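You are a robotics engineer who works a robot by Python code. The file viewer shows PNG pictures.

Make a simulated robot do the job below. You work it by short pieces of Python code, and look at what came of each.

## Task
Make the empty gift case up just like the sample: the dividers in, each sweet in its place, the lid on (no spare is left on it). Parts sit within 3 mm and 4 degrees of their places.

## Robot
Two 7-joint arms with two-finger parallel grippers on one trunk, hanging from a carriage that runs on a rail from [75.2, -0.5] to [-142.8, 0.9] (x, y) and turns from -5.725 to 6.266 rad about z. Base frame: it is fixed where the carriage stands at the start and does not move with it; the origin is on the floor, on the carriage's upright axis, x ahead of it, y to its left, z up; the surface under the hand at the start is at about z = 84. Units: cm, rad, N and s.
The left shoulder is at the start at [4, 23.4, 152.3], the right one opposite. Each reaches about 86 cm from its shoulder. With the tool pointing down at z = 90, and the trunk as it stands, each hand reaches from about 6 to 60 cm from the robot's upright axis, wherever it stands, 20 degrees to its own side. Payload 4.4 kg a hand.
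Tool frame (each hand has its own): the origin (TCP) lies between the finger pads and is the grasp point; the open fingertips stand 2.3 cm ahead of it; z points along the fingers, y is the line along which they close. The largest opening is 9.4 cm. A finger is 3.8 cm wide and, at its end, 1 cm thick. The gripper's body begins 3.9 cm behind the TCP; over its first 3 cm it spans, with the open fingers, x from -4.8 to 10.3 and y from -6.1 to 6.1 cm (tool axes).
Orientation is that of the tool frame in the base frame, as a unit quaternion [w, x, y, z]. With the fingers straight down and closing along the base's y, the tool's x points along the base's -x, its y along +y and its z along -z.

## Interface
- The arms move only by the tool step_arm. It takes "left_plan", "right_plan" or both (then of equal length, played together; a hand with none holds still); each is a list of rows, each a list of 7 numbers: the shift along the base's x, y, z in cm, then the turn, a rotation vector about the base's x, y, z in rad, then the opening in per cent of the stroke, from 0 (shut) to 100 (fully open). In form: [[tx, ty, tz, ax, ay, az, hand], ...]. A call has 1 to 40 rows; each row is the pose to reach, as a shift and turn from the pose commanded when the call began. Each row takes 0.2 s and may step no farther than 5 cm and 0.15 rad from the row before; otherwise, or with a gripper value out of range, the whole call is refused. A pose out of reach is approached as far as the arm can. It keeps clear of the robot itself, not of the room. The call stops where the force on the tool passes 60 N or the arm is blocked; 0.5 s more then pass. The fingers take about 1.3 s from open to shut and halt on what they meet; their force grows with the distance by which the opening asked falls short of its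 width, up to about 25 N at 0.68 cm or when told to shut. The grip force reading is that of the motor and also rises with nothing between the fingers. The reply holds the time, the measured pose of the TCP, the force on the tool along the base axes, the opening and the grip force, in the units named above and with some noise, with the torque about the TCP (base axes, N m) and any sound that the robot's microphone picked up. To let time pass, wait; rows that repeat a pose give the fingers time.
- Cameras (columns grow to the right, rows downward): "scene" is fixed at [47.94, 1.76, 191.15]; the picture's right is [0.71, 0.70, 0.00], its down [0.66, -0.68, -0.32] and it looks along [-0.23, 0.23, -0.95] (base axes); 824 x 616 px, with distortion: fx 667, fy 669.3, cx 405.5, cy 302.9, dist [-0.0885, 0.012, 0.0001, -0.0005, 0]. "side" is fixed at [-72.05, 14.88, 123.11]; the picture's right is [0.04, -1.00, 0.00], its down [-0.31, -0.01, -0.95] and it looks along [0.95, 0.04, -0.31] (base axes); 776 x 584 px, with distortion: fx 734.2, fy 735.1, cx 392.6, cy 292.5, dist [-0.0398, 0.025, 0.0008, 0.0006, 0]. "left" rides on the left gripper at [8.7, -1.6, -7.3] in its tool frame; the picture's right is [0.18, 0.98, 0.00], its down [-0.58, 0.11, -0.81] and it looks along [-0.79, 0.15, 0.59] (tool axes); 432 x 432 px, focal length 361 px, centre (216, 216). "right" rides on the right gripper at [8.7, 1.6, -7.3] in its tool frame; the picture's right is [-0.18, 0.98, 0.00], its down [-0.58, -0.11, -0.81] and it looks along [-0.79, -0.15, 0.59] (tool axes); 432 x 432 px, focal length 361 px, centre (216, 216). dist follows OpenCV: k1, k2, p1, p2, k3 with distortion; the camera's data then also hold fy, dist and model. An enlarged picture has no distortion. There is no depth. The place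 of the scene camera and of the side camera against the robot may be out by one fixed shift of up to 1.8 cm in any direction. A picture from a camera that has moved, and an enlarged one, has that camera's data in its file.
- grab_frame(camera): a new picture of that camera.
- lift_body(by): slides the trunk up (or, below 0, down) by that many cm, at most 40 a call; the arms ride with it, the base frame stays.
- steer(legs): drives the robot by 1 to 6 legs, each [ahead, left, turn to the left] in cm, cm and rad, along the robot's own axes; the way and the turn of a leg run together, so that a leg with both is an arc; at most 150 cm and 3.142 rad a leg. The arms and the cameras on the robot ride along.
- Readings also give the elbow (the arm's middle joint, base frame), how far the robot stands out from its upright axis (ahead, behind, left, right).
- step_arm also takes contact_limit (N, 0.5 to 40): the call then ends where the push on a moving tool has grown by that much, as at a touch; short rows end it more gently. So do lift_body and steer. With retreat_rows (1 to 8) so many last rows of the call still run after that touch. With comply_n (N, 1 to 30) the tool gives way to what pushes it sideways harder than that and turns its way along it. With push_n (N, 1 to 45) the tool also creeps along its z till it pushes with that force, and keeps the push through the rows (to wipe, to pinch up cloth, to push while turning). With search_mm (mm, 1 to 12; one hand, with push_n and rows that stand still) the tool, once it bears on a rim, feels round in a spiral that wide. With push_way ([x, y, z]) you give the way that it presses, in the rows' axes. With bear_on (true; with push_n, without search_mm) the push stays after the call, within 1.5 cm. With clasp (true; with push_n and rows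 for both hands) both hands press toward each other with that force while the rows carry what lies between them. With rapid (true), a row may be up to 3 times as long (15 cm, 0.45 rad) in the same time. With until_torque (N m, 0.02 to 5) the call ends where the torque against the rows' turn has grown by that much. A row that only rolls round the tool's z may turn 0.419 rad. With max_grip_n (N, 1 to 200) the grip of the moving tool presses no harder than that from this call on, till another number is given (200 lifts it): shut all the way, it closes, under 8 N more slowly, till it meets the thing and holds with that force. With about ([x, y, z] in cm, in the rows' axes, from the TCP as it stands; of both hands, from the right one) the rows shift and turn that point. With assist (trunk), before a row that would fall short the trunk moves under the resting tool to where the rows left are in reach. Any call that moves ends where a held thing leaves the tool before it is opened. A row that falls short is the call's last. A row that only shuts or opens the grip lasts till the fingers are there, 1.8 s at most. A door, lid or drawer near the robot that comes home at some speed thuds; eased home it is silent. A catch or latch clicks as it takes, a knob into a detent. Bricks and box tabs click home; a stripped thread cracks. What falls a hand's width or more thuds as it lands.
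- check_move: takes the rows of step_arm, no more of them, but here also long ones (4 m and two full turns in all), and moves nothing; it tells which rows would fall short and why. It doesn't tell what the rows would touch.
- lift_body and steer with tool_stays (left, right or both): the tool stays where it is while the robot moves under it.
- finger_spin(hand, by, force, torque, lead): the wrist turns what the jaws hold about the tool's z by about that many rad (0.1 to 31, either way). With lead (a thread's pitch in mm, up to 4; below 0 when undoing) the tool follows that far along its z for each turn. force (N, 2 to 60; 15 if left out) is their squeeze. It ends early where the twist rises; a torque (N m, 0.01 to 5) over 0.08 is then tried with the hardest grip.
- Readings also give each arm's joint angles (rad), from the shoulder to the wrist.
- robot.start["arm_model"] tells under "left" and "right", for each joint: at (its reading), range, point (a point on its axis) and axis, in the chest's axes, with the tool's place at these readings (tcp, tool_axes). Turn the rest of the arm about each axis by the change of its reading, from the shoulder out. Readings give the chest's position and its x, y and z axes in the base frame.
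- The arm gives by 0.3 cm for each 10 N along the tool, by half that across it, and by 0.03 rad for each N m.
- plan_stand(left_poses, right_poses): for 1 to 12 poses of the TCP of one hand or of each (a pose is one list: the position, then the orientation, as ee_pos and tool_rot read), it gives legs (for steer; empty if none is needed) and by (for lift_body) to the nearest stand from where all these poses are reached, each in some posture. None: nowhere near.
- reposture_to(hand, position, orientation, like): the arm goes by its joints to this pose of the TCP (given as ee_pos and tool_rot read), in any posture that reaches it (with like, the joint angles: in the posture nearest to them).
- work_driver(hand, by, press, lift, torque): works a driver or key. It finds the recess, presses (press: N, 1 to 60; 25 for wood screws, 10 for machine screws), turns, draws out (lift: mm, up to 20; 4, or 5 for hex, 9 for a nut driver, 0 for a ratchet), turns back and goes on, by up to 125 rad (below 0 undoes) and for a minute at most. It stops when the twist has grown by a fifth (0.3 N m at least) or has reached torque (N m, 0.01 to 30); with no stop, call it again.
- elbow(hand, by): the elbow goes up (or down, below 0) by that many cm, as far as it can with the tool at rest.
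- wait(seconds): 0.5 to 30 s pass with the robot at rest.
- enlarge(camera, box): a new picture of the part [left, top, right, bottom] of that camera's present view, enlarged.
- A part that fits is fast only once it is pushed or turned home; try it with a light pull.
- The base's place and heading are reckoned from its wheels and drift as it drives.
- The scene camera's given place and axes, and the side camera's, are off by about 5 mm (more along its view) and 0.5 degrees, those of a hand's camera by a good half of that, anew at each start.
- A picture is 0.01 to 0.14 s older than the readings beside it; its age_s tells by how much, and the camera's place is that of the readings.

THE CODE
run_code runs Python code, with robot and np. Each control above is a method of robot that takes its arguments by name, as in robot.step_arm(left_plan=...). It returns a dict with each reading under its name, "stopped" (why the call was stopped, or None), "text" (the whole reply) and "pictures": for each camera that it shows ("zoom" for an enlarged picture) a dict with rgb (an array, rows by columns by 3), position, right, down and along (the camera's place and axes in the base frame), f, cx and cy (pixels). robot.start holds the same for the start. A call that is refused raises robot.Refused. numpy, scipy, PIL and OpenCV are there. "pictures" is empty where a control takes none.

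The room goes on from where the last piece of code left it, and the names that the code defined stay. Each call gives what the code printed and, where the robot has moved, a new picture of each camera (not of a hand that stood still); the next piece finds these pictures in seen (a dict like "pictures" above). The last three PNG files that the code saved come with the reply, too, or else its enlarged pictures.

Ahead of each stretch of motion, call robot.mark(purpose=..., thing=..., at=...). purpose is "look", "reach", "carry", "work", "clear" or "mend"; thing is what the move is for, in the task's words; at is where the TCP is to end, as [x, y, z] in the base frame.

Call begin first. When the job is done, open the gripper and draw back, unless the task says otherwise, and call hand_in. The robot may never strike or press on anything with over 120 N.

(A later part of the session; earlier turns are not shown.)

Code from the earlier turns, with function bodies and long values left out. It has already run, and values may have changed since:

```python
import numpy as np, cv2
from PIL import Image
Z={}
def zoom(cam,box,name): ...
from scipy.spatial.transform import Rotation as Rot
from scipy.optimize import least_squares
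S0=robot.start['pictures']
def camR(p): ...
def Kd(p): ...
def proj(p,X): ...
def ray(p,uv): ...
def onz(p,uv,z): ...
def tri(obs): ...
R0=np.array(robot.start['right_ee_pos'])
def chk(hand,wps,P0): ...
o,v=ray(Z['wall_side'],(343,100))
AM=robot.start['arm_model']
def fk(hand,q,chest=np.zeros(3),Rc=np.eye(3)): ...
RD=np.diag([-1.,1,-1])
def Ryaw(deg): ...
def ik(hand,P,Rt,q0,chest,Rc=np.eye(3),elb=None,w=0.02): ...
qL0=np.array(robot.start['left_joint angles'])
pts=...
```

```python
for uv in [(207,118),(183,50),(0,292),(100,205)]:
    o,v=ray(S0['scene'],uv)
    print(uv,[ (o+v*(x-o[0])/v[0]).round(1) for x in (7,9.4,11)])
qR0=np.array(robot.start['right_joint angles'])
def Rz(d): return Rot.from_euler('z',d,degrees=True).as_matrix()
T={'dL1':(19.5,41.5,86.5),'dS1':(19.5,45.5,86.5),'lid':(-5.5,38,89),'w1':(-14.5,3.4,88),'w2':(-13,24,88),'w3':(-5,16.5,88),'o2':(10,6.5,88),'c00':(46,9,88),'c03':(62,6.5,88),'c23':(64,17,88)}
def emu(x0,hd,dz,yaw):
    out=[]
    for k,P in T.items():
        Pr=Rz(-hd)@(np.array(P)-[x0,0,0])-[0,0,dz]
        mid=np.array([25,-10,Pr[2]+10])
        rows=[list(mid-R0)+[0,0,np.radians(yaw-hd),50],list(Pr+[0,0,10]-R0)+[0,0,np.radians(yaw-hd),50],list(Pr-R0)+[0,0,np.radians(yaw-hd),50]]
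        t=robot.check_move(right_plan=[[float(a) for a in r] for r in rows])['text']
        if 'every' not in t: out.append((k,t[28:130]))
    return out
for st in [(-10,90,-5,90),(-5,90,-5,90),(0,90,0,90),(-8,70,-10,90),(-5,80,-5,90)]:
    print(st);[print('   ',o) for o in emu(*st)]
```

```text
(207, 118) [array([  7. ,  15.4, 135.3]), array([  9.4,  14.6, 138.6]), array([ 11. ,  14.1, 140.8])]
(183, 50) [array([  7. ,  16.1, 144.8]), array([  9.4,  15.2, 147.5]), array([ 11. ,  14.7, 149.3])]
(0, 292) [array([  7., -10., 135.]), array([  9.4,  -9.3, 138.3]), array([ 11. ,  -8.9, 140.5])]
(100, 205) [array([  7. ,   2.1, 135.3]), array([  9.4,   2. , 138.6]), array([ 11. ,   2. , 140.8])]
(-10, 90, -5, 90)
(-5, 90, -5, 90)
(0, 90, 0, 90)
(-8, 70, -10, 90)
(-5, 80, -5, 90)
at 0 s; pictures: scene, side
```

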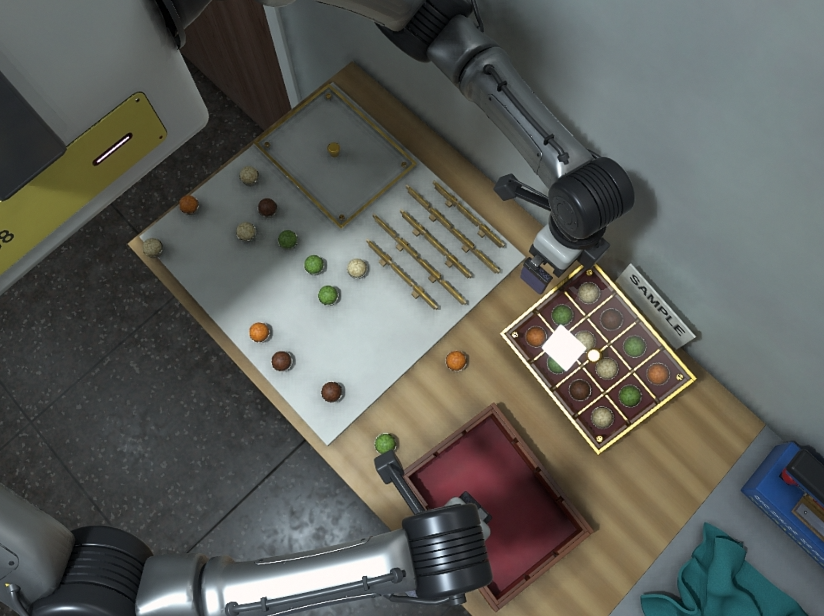

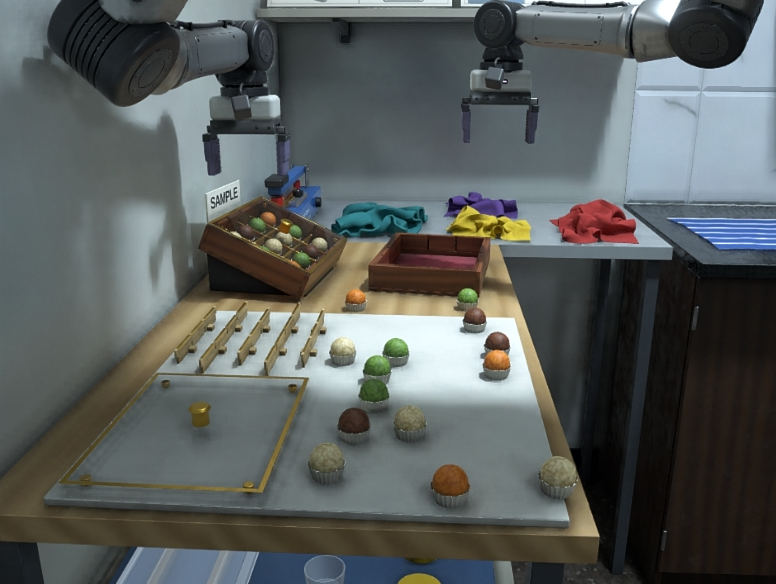

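```python
import time,pickle
def mosaic(cam,box,F=None,zf=6):
    W,H={'scene':(824,616),'side':(776,584),'left':(432,432),'right':(432,432)}[cam]
    tw,th=W/zf,H/zf
    nx=int(np.ceil(max(0,box[2]-box[0]-tw)/(tw*0.85)))+1;ny=int(np.ceil(max(0,box[3]-box[1]-th)/(th*0.85)))+1
    xs=np.linspace(box[0],max(box[0],box[2]-tw),nx);ys=np.linspace(box[1],max(box[1],box[3]-th),ny)
    tiles=[]
    for y in ys:
        for x in xs:
            x0=int(min(max(0,x),W-np.ceil(tw)));y0=int(min(max(0,y),H-np.ceil(th)))
            tiles.append(robot.enlarge(camera=cam,box=[x0,y0,x0+int(np.ceil(tw)),y0+int(np.ceil(th))])['pictures']['zoom'])
    if F is None: F={'scene':4000.,'side':4400.,'left':361.3*zf,'right':361.3*zf}[cam]
    ex=np.array([[(-t['cx'])/t['f'],(-t['cy'])/t['f'],(t['rgb'].shape[1]-t['cx'])/t['f'],(t['rgb'].shape[0]-t['cy'])/t['f']] for t in tiles])*F
    cx,cy=-np.floor(ex[:,0].min()),-np.floor(ex[:,1].min())
    w,h=int(ex[:,2].max()+cx),int(ex[:,3].max()+cy)
    acc=np.zeros((h,w,3),np.float32);wt=np.zeros((h,w),np.float32)
    for t in tiles:
        s=F/t['f']
        # index coords: continuous = index+0.5
        M=np.array([[s,0,(0.5-t['cx'])*s+cx],[0,s,(0.5-t['cy'])*s+cy]])
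        hh,ww=t['rgb'].shape[:2]
        m=np.outer(np.minimum(np.arange(hh),np.arange(hh)[::-1]).clip(0,30),np.minimum(np.arange(ww),np.arange(ww)[::-1]).clip(0,30)).astype(np.float32)
        a=cv2.warpAffine(t['rgb'].astype(np.float32),M,(w,h),flags=cv2.INTER_CUBIC,borderMode=cv2.BORDER_REPLICATE);b=cv2.warpAffine(m,M,(w,h))
        acc+=a*b[...,None];wt+=b
    p={k:np.mean([t[k] for t in tiles],0) for k in('position','right','down','along')}
    p.update(f=F,cx=cx,cy=cy,rgb=(acc/np.maximum(wt,1e-6)[...,None]).clip(0,255).astype(np.uint8),cam=cam)
    return p
t0=time.time()
M={}
M['sc0']=mosaic('scene',[120,50,720,616])
print(time.time()-t0,M['sc0']['rgb'].shape)
M['sd0']=mosaic('side',[30,170,610,530])
print(time.time()-t0,M['sd0']['rgb'].shape)
def show(p,name,box=None,scale=1,gain=1.0,pts=None,grid=None,lines=None):
    im=p['rgb']
    if box is None: box=[0,0,im.shape[1],im.shape[0]]
    box=[int(round(b)) for b in box]
    im=np.array(Image.fromarray(im).crop(box))
    if gain!=1: im=(255*(im/255.)**(1/gain)).astype(np.uint8)
    im=cv2.resize(im,None,fx=scale,fy=scale,interpolation=cv2.INTER_CUBIC if scale>=1 else cv2.INTER_AREA)
    tf=lambda q:((np.array(q)-box[:2]+0.5)*scale-0.5)
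    if lines is not None:
        for a,b in lines:
            cv2.line(im,tuple(int(v*16) for v in tf(a)),tuple(int(v*16) for v in tf(b)),(0,255,255),1,cv2.LINE_AA,4)
    if pts is not None:
        for q in pts: cv2.drawMarker(im,tuple(int(round(v)) for v in tf(q)),(0,255,255),cv2.MARKER_CROSS,9,1)
    if name: Image.fromarray(im).save(name+'.png')
    return im
show(M['sc0'],'m1',scale=0.3);show(M['sd0'],'m2',scale=0.3);
```

```text
142.7117736339569 (3512, 3758, 3)
211.8466672897339 (2181, 3511, 3)
at 0 s; pictures: m1.png, m2.png
```

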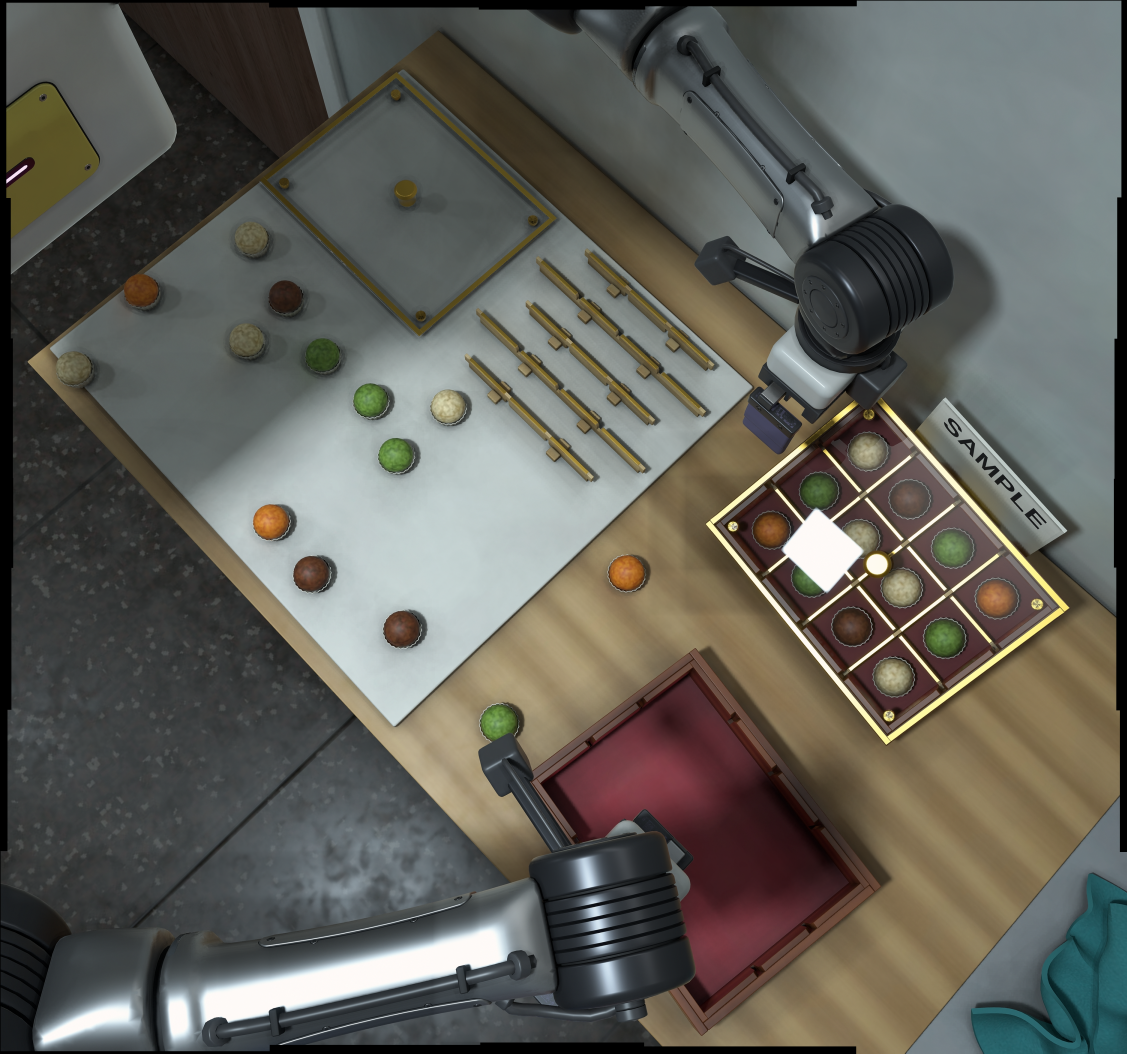

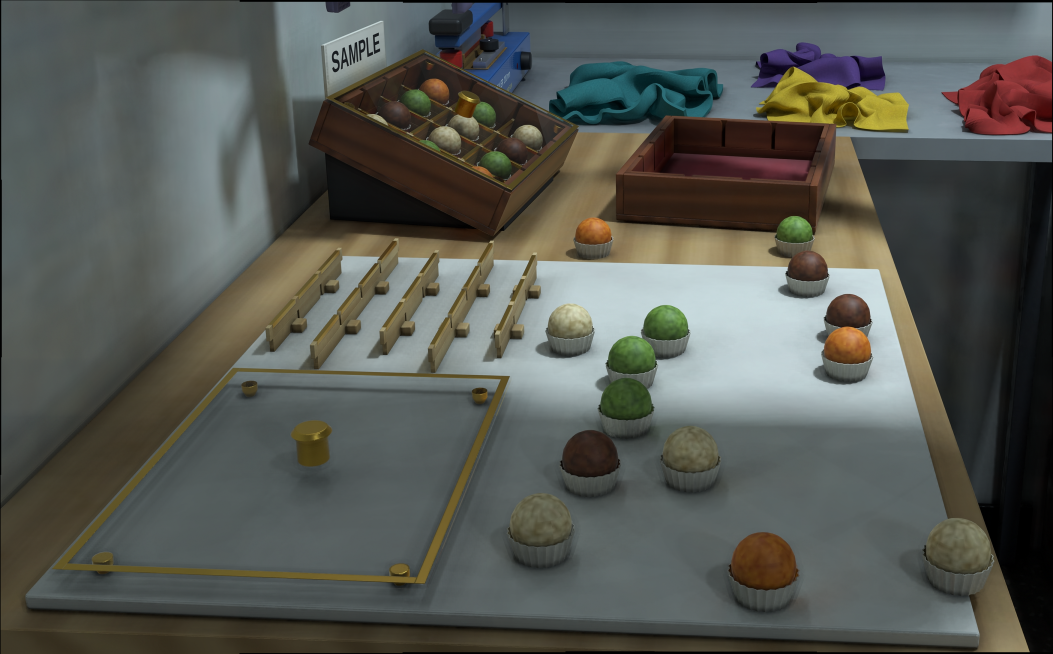

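```python
def conv(pa,uv,pb):
    o,v=ray(pa,uv);return proj(pb,o+v*100)[0]
show(M['sc0'],'a',[1520,800,2120,1350],1.8,1.2)
show(M['sc0'],'b',[1900,1120,2450,1640],1.8,1.2)
show(M['sd0'],'c',[860,770,1860,1260],1.2,1.3);
```

```text
at 0 s; pictures: a.png, b.png, c.png
```

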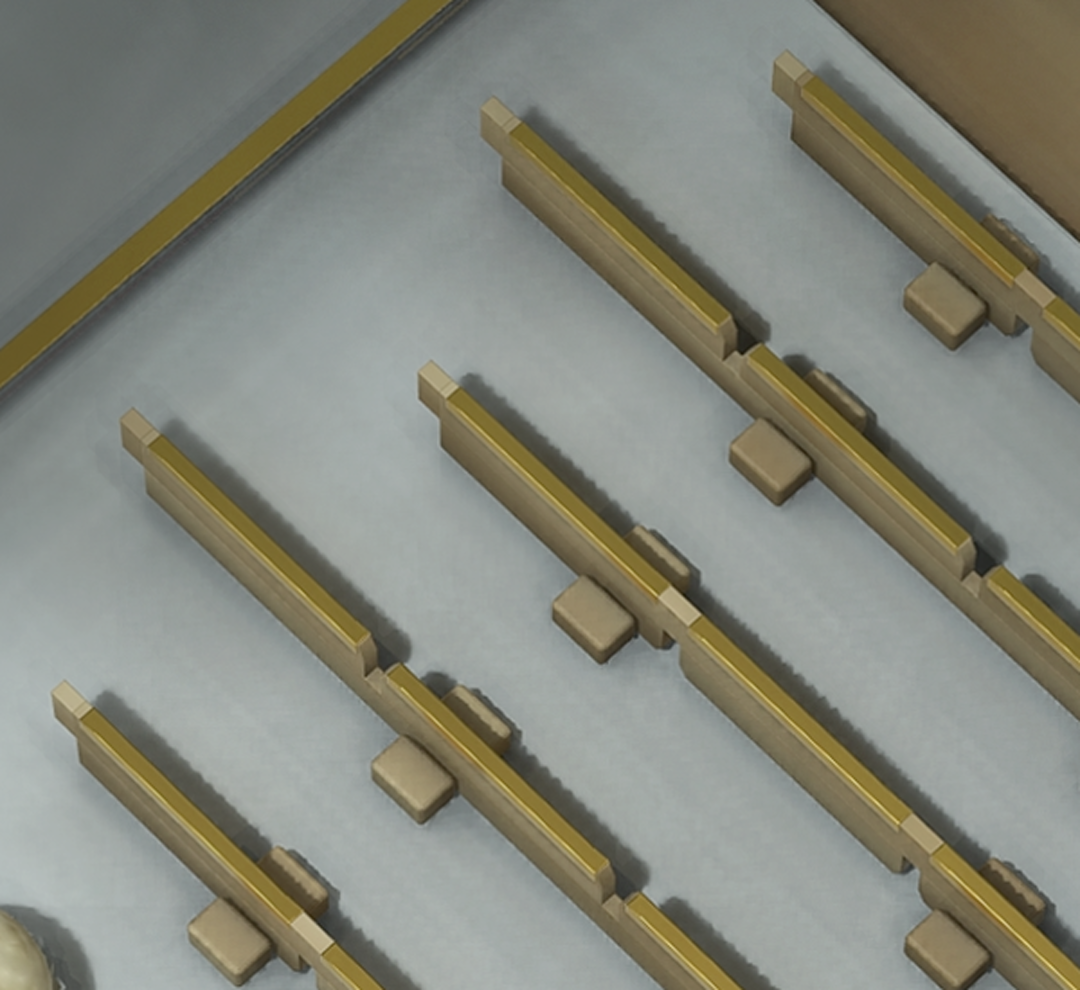

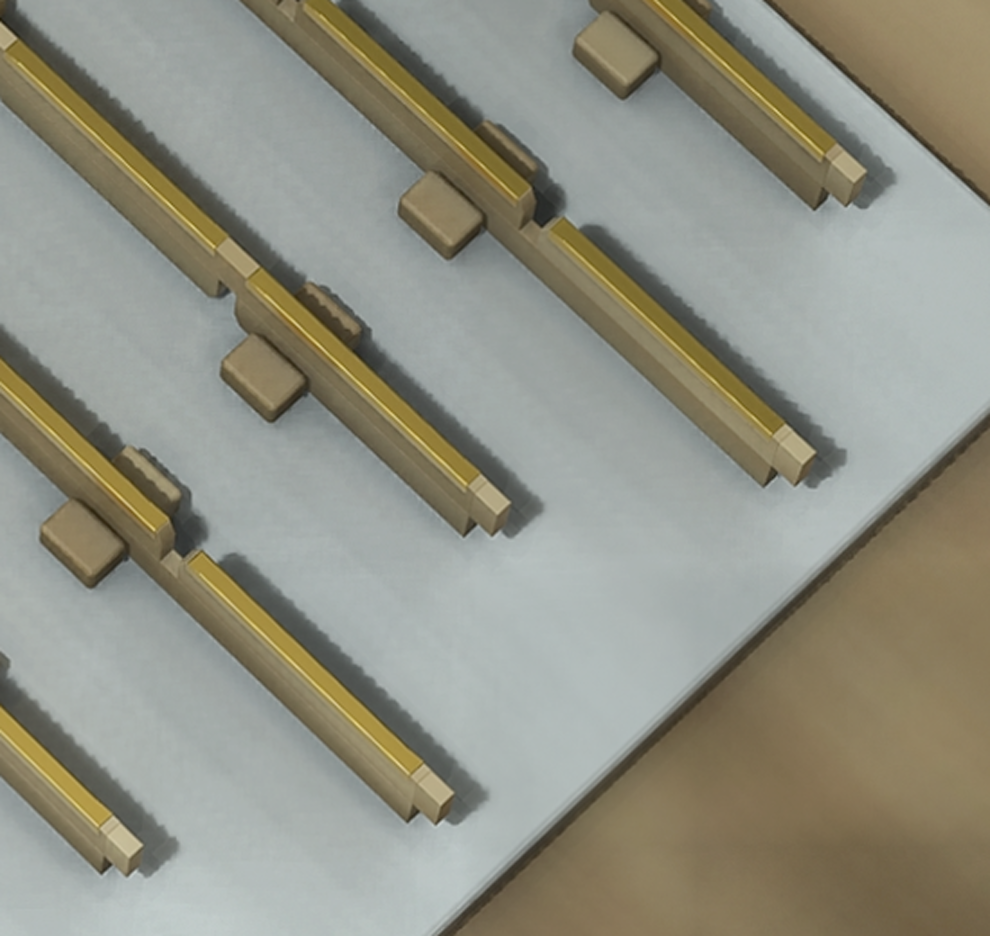

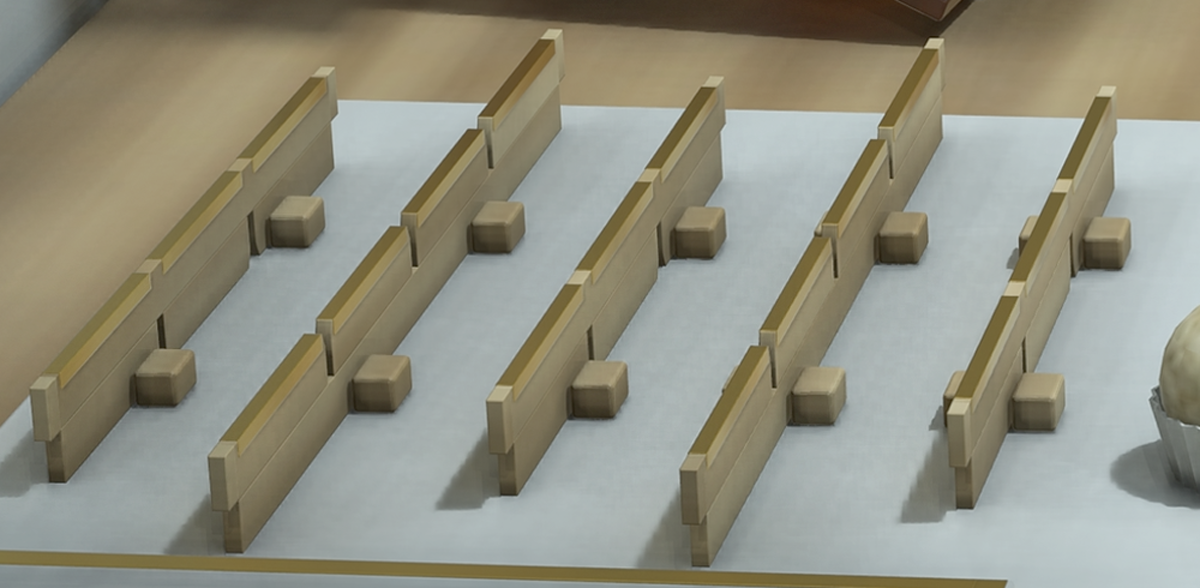

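```python
OBS=[]  # (picture key, point name, uv)
def add(pk,box,sc,d):
    for n,uv in d.items():
        uv=np.array(uv,float).reshape(-1,2).mean(0)
        OBS[:]=[o for o in OBS if not(o[0]==pk and o[1]==n)]
        OBS.append((pk,n,(uv+0.5)/sc-0.5+np.array(box[:2])))
add('sc0',[1520,800],1.8,{'D0n':[(773,63),(786,50)],'D1n':[(481,109),(493,96)],'D2n':[(418,372),(431,359)],'D3n':[(121,418),(133,406)],'D4n':[(52,692),(65,680)]})
add('sc0',[1900,1120],1.8,{'D0f':[(854,183),(867,169)],'D1f':[(803,464),(816,451)],'D2f':[(498,512),(511,499)],'D3f':[(441,802),(454,789)],'D4f':[(128,856),(141,843)]})
add('sd0',[860,770],1.2,{'D0n':(38,388),'D1n':(215.5,457),'D2n':(494,400),'D3n':(688.5,469),'D4n':(956,412),'D0f':(327.5,67),'D1f':(556.5,30),'D2f':(716.5,76),'D3f':(936.5,38),'D4f':(1108.5,86)})
show(M['sc0'],'a',[1740,2130,2540,2730],1.4,1.5)
show(M['sc0'],'b',[2260,2650,2980,3480],1.3,1.5)
show(M['sd0'],'c',[2020,360,2820,800],1.5,1.7);
```

```text
at 0 s; pictures: a.png, b.png, c.png
```

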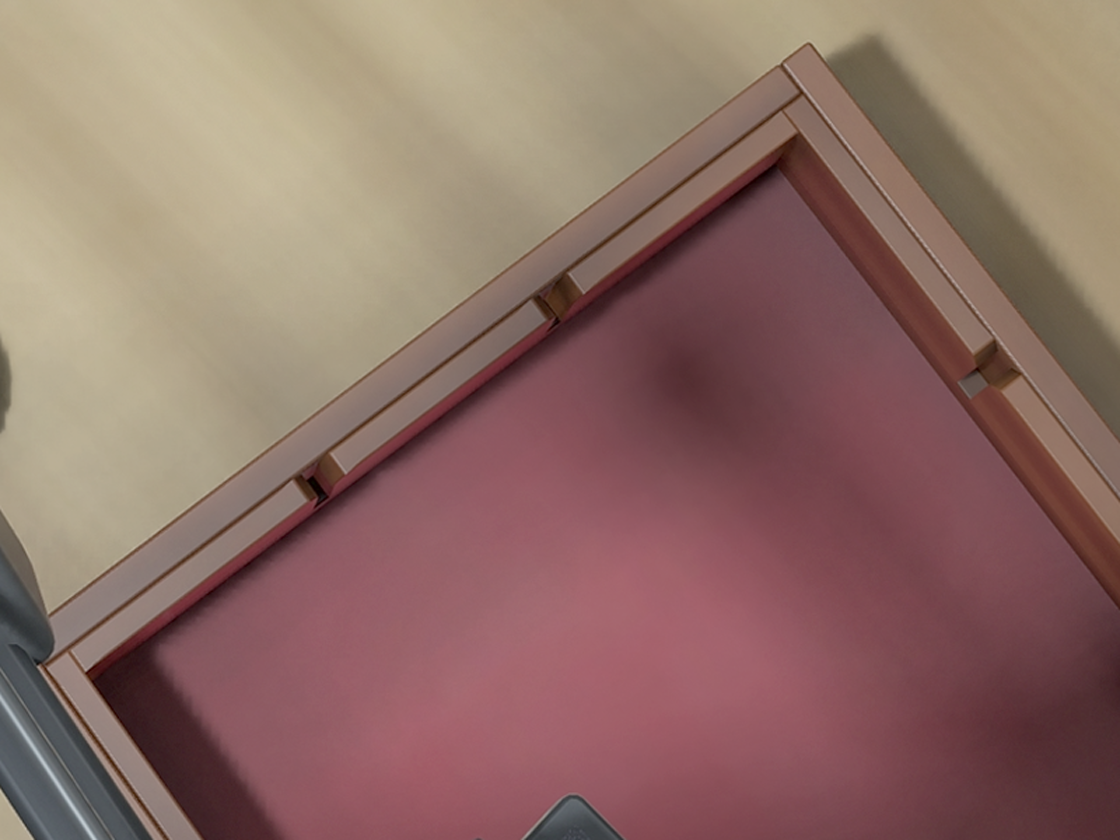

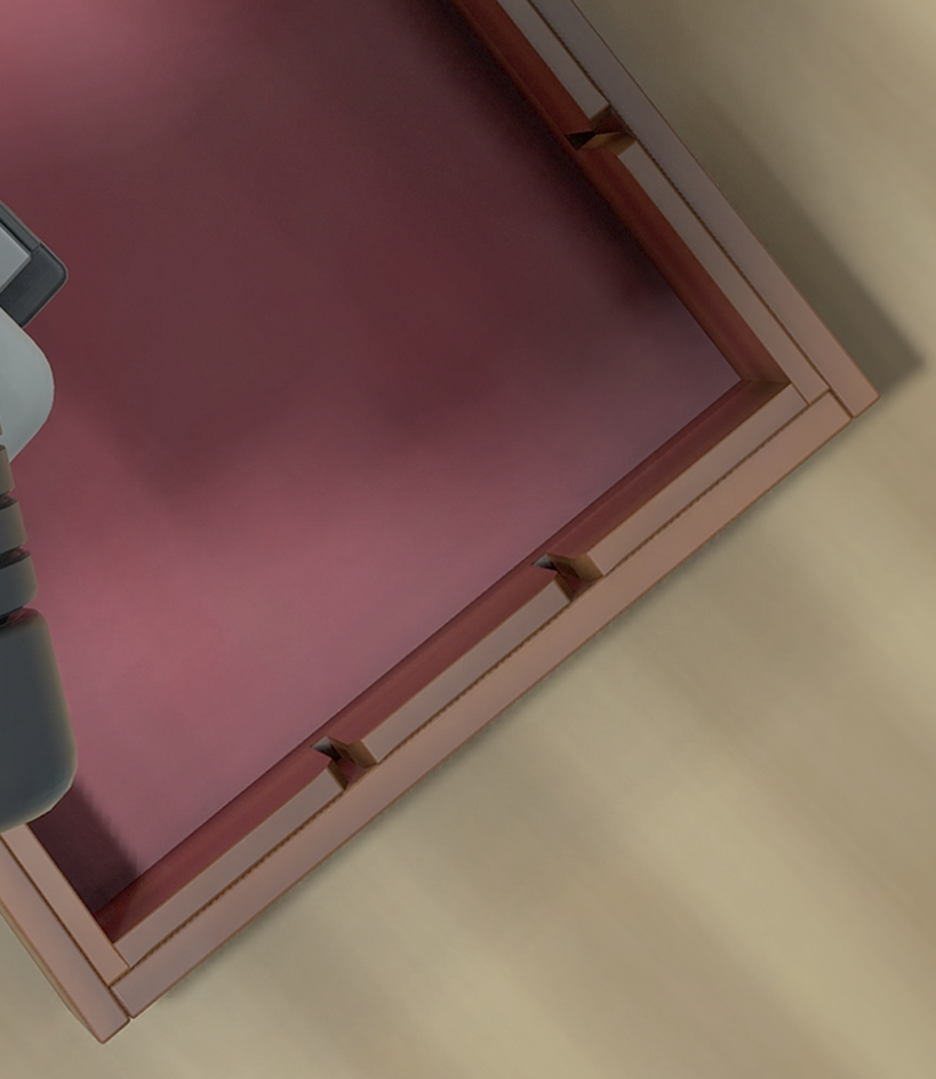

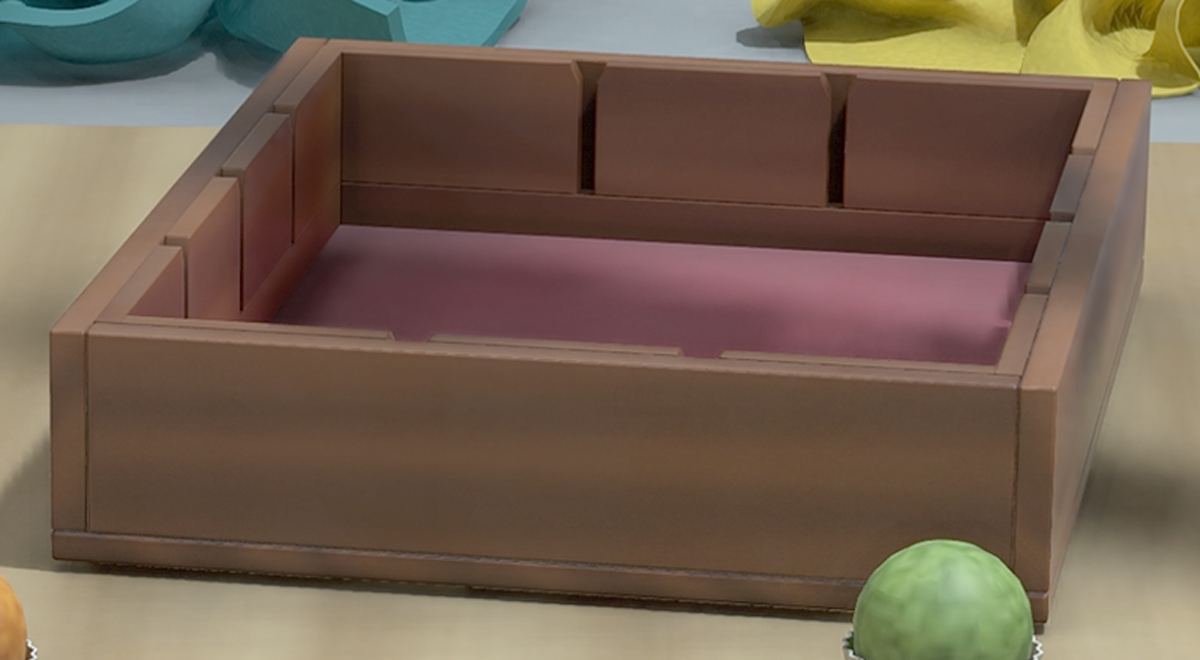

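```python
add('sc0',[1740,2130],1.4,{'Cnp':(809,41),'Inp':(798,133),'Inm':(89,673)})
add('sc0',[2260,2650],1.3,{'Cfp':(880,399),'Cfm':(103,1044),'Ifp':(791,383),'Ifm':(113,944),'Ffp':(742,379)})
add('sd0',[2020,360],1.5,{'Cnp':(50,333),'Cfp':(299,38),'Cfm':(1151,81),'Cnm':(1057,391),'Inp':(127,316),'Ifp':(341,54),'Ifm':(1091,91),'Inm':(996,367),'Ffp':(340,225)})
def sheet(items,name,half=40,sc=4,gain=1.4,cols=4):
    # items: (pic,uv,label); tile origin = round(uv)-half
    tl=[];org=[]
    for p,uv,lab in items:
        u,v=int(round(uv[0])),int(round(uv[1]))
        im=show(p,None,[u-half,v-half,u+half,v+half],sc,gain).copy()
        cv2.putText(im,lab,(3,14),0,0.5,(255,255,0),1)
        im[0,:]=255;im[:,0]=255
        tl.append(im);org.append((u-half,v-half))
    while len(tl)%cols: tl.append(np.zeros_like(tl[0]))
    Image.fromarray(np.vstack([np.hstack(tl[i:i+cols]) for i in range(0,len(tl),cols)])).save(name+'.png')
    return dict(org=org,sc=sc,size=2*half*sc,cols=cols,lab=[i[2] for i in items])
def addsheet(sh,clicks):
    # clicks: list of (pk,name,(u,v) in sheet)
    for pk,n,uv in clicks:
        uv=np.array(uv,float).reshape(-1,2).mean(0)
        c,r=int(uv[0]//sh['size']),int(uv[1]//sh['size'])
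        add(pk,sh['org'][r*sh['cols']+c],sh['sc'],{n:uv-[c*sh['size'],r*sh['size']]})
lidc=[((392,37),(52,418)),((724,344),(315,125)),((440,588),(720,138)),((106,264),(597,441))]
it=[(M['sc0'],conv(Z['lid_scene'],a,M['sc0']),'L%d'%i) for i,(a,b) in enumerate(lidc)]+[(M['sd0'],conv(Z['lid_side'],b,M['sd0']),'L%d'%i) for i,(a,b) in enumerate(lidc)]
sh1=sheet(it,'a',half=50,sc=3,gain=1.7)
show(M['sd0'],'b',[2380,1690,3380,2100],1.2,1.5)
show(M['sd0'],'c',[900,1340,1200,1640],3,1.5);
```

```text
at 0 s; pictures: a.png, b.png, c.png
```

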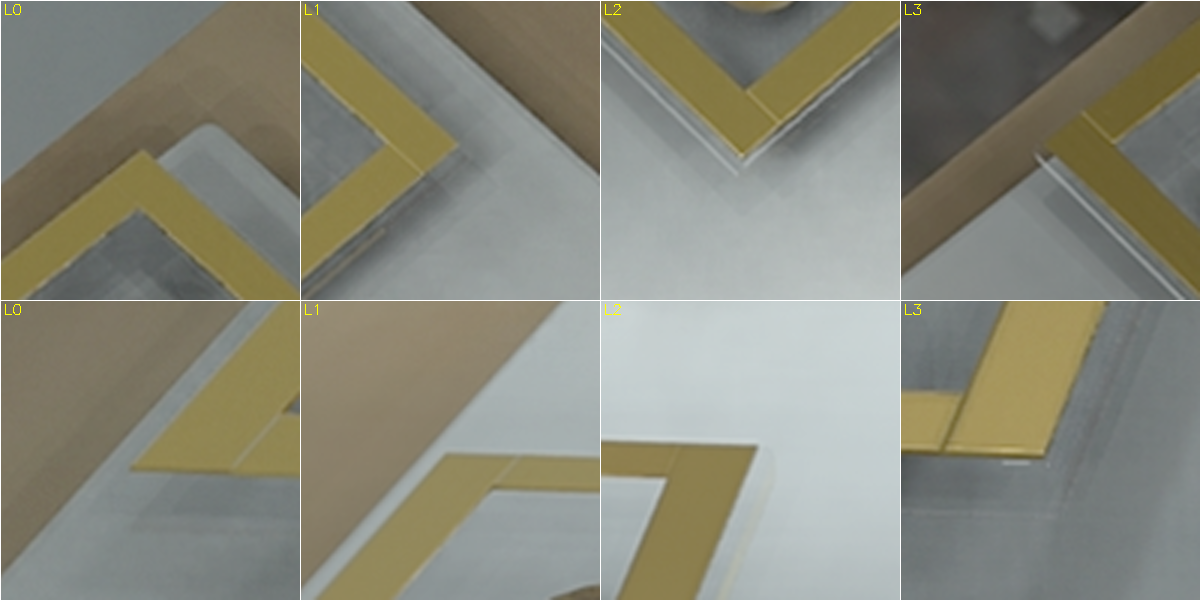

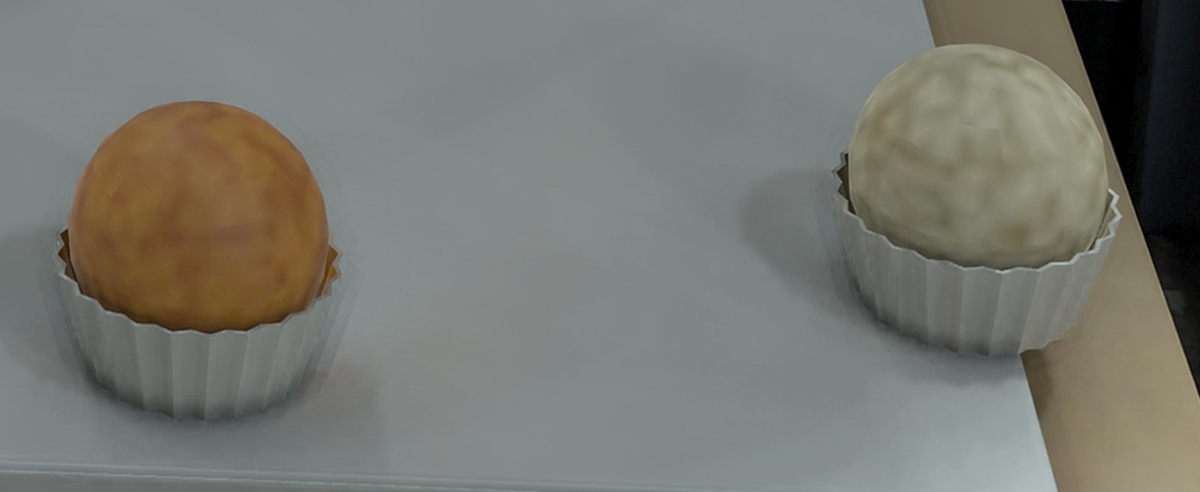

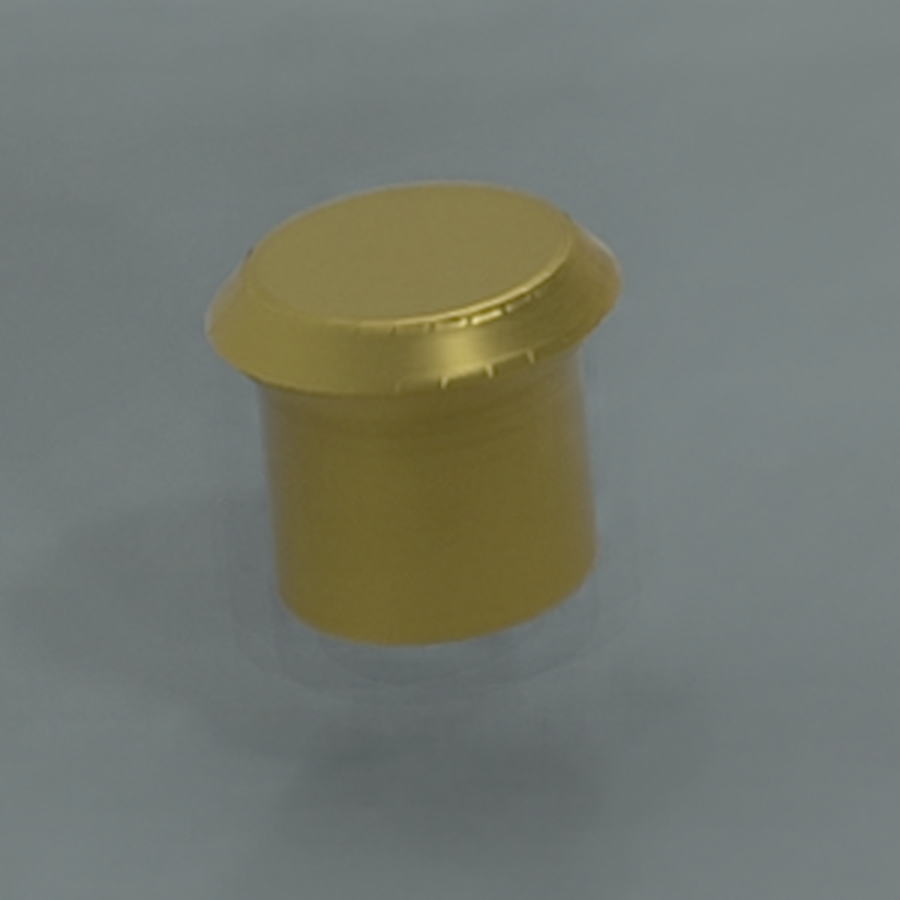

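```python
addsheet(sh1,[('sc0','L0',(143,149)),('sc0','L1',(459,145)),('sc0','L2',(742,158)),('sc0','L3',(1044,147)),('sd0','L0',(131,467)),('sd0','L1',(447,453)),('sd0','L2',(758,445)),('sd0','L3',(1045,455))])
def q2R(q): return Rot.from_quat([q[1],q[2],q[3],q[0]]).as_matrix()
def pose(r,h): return np.array(r[h+'_ee_pos'],float),q2R(r[h+'_tool_rot'])
r=robot.enlarge(camera='right',box=[0,0,432,432]);print(r.keys(),r['text'])
M['rh0']=mosaic('right',[0,0,432,345],zf=3)
M['sd0R']=mosaic('side',[437,60,565,156]);M['sd0L']=mosaic('side',[186,88,314,184])
show(M['rh0'],'a',None,1,1.6)
show(M['sd0R'],'b',None,1.5,1.8);show(M['sd0L'],'c',None,1.5,1.8);
```

```text
dict_keys(['stopped', 'text', '1.00 times; it has an f, cx and cy of its own', 'pictures']) 1.00 times; it has an f, cx and cy of its own
at 0 s; pictures: a.png, b.png, c.png
```

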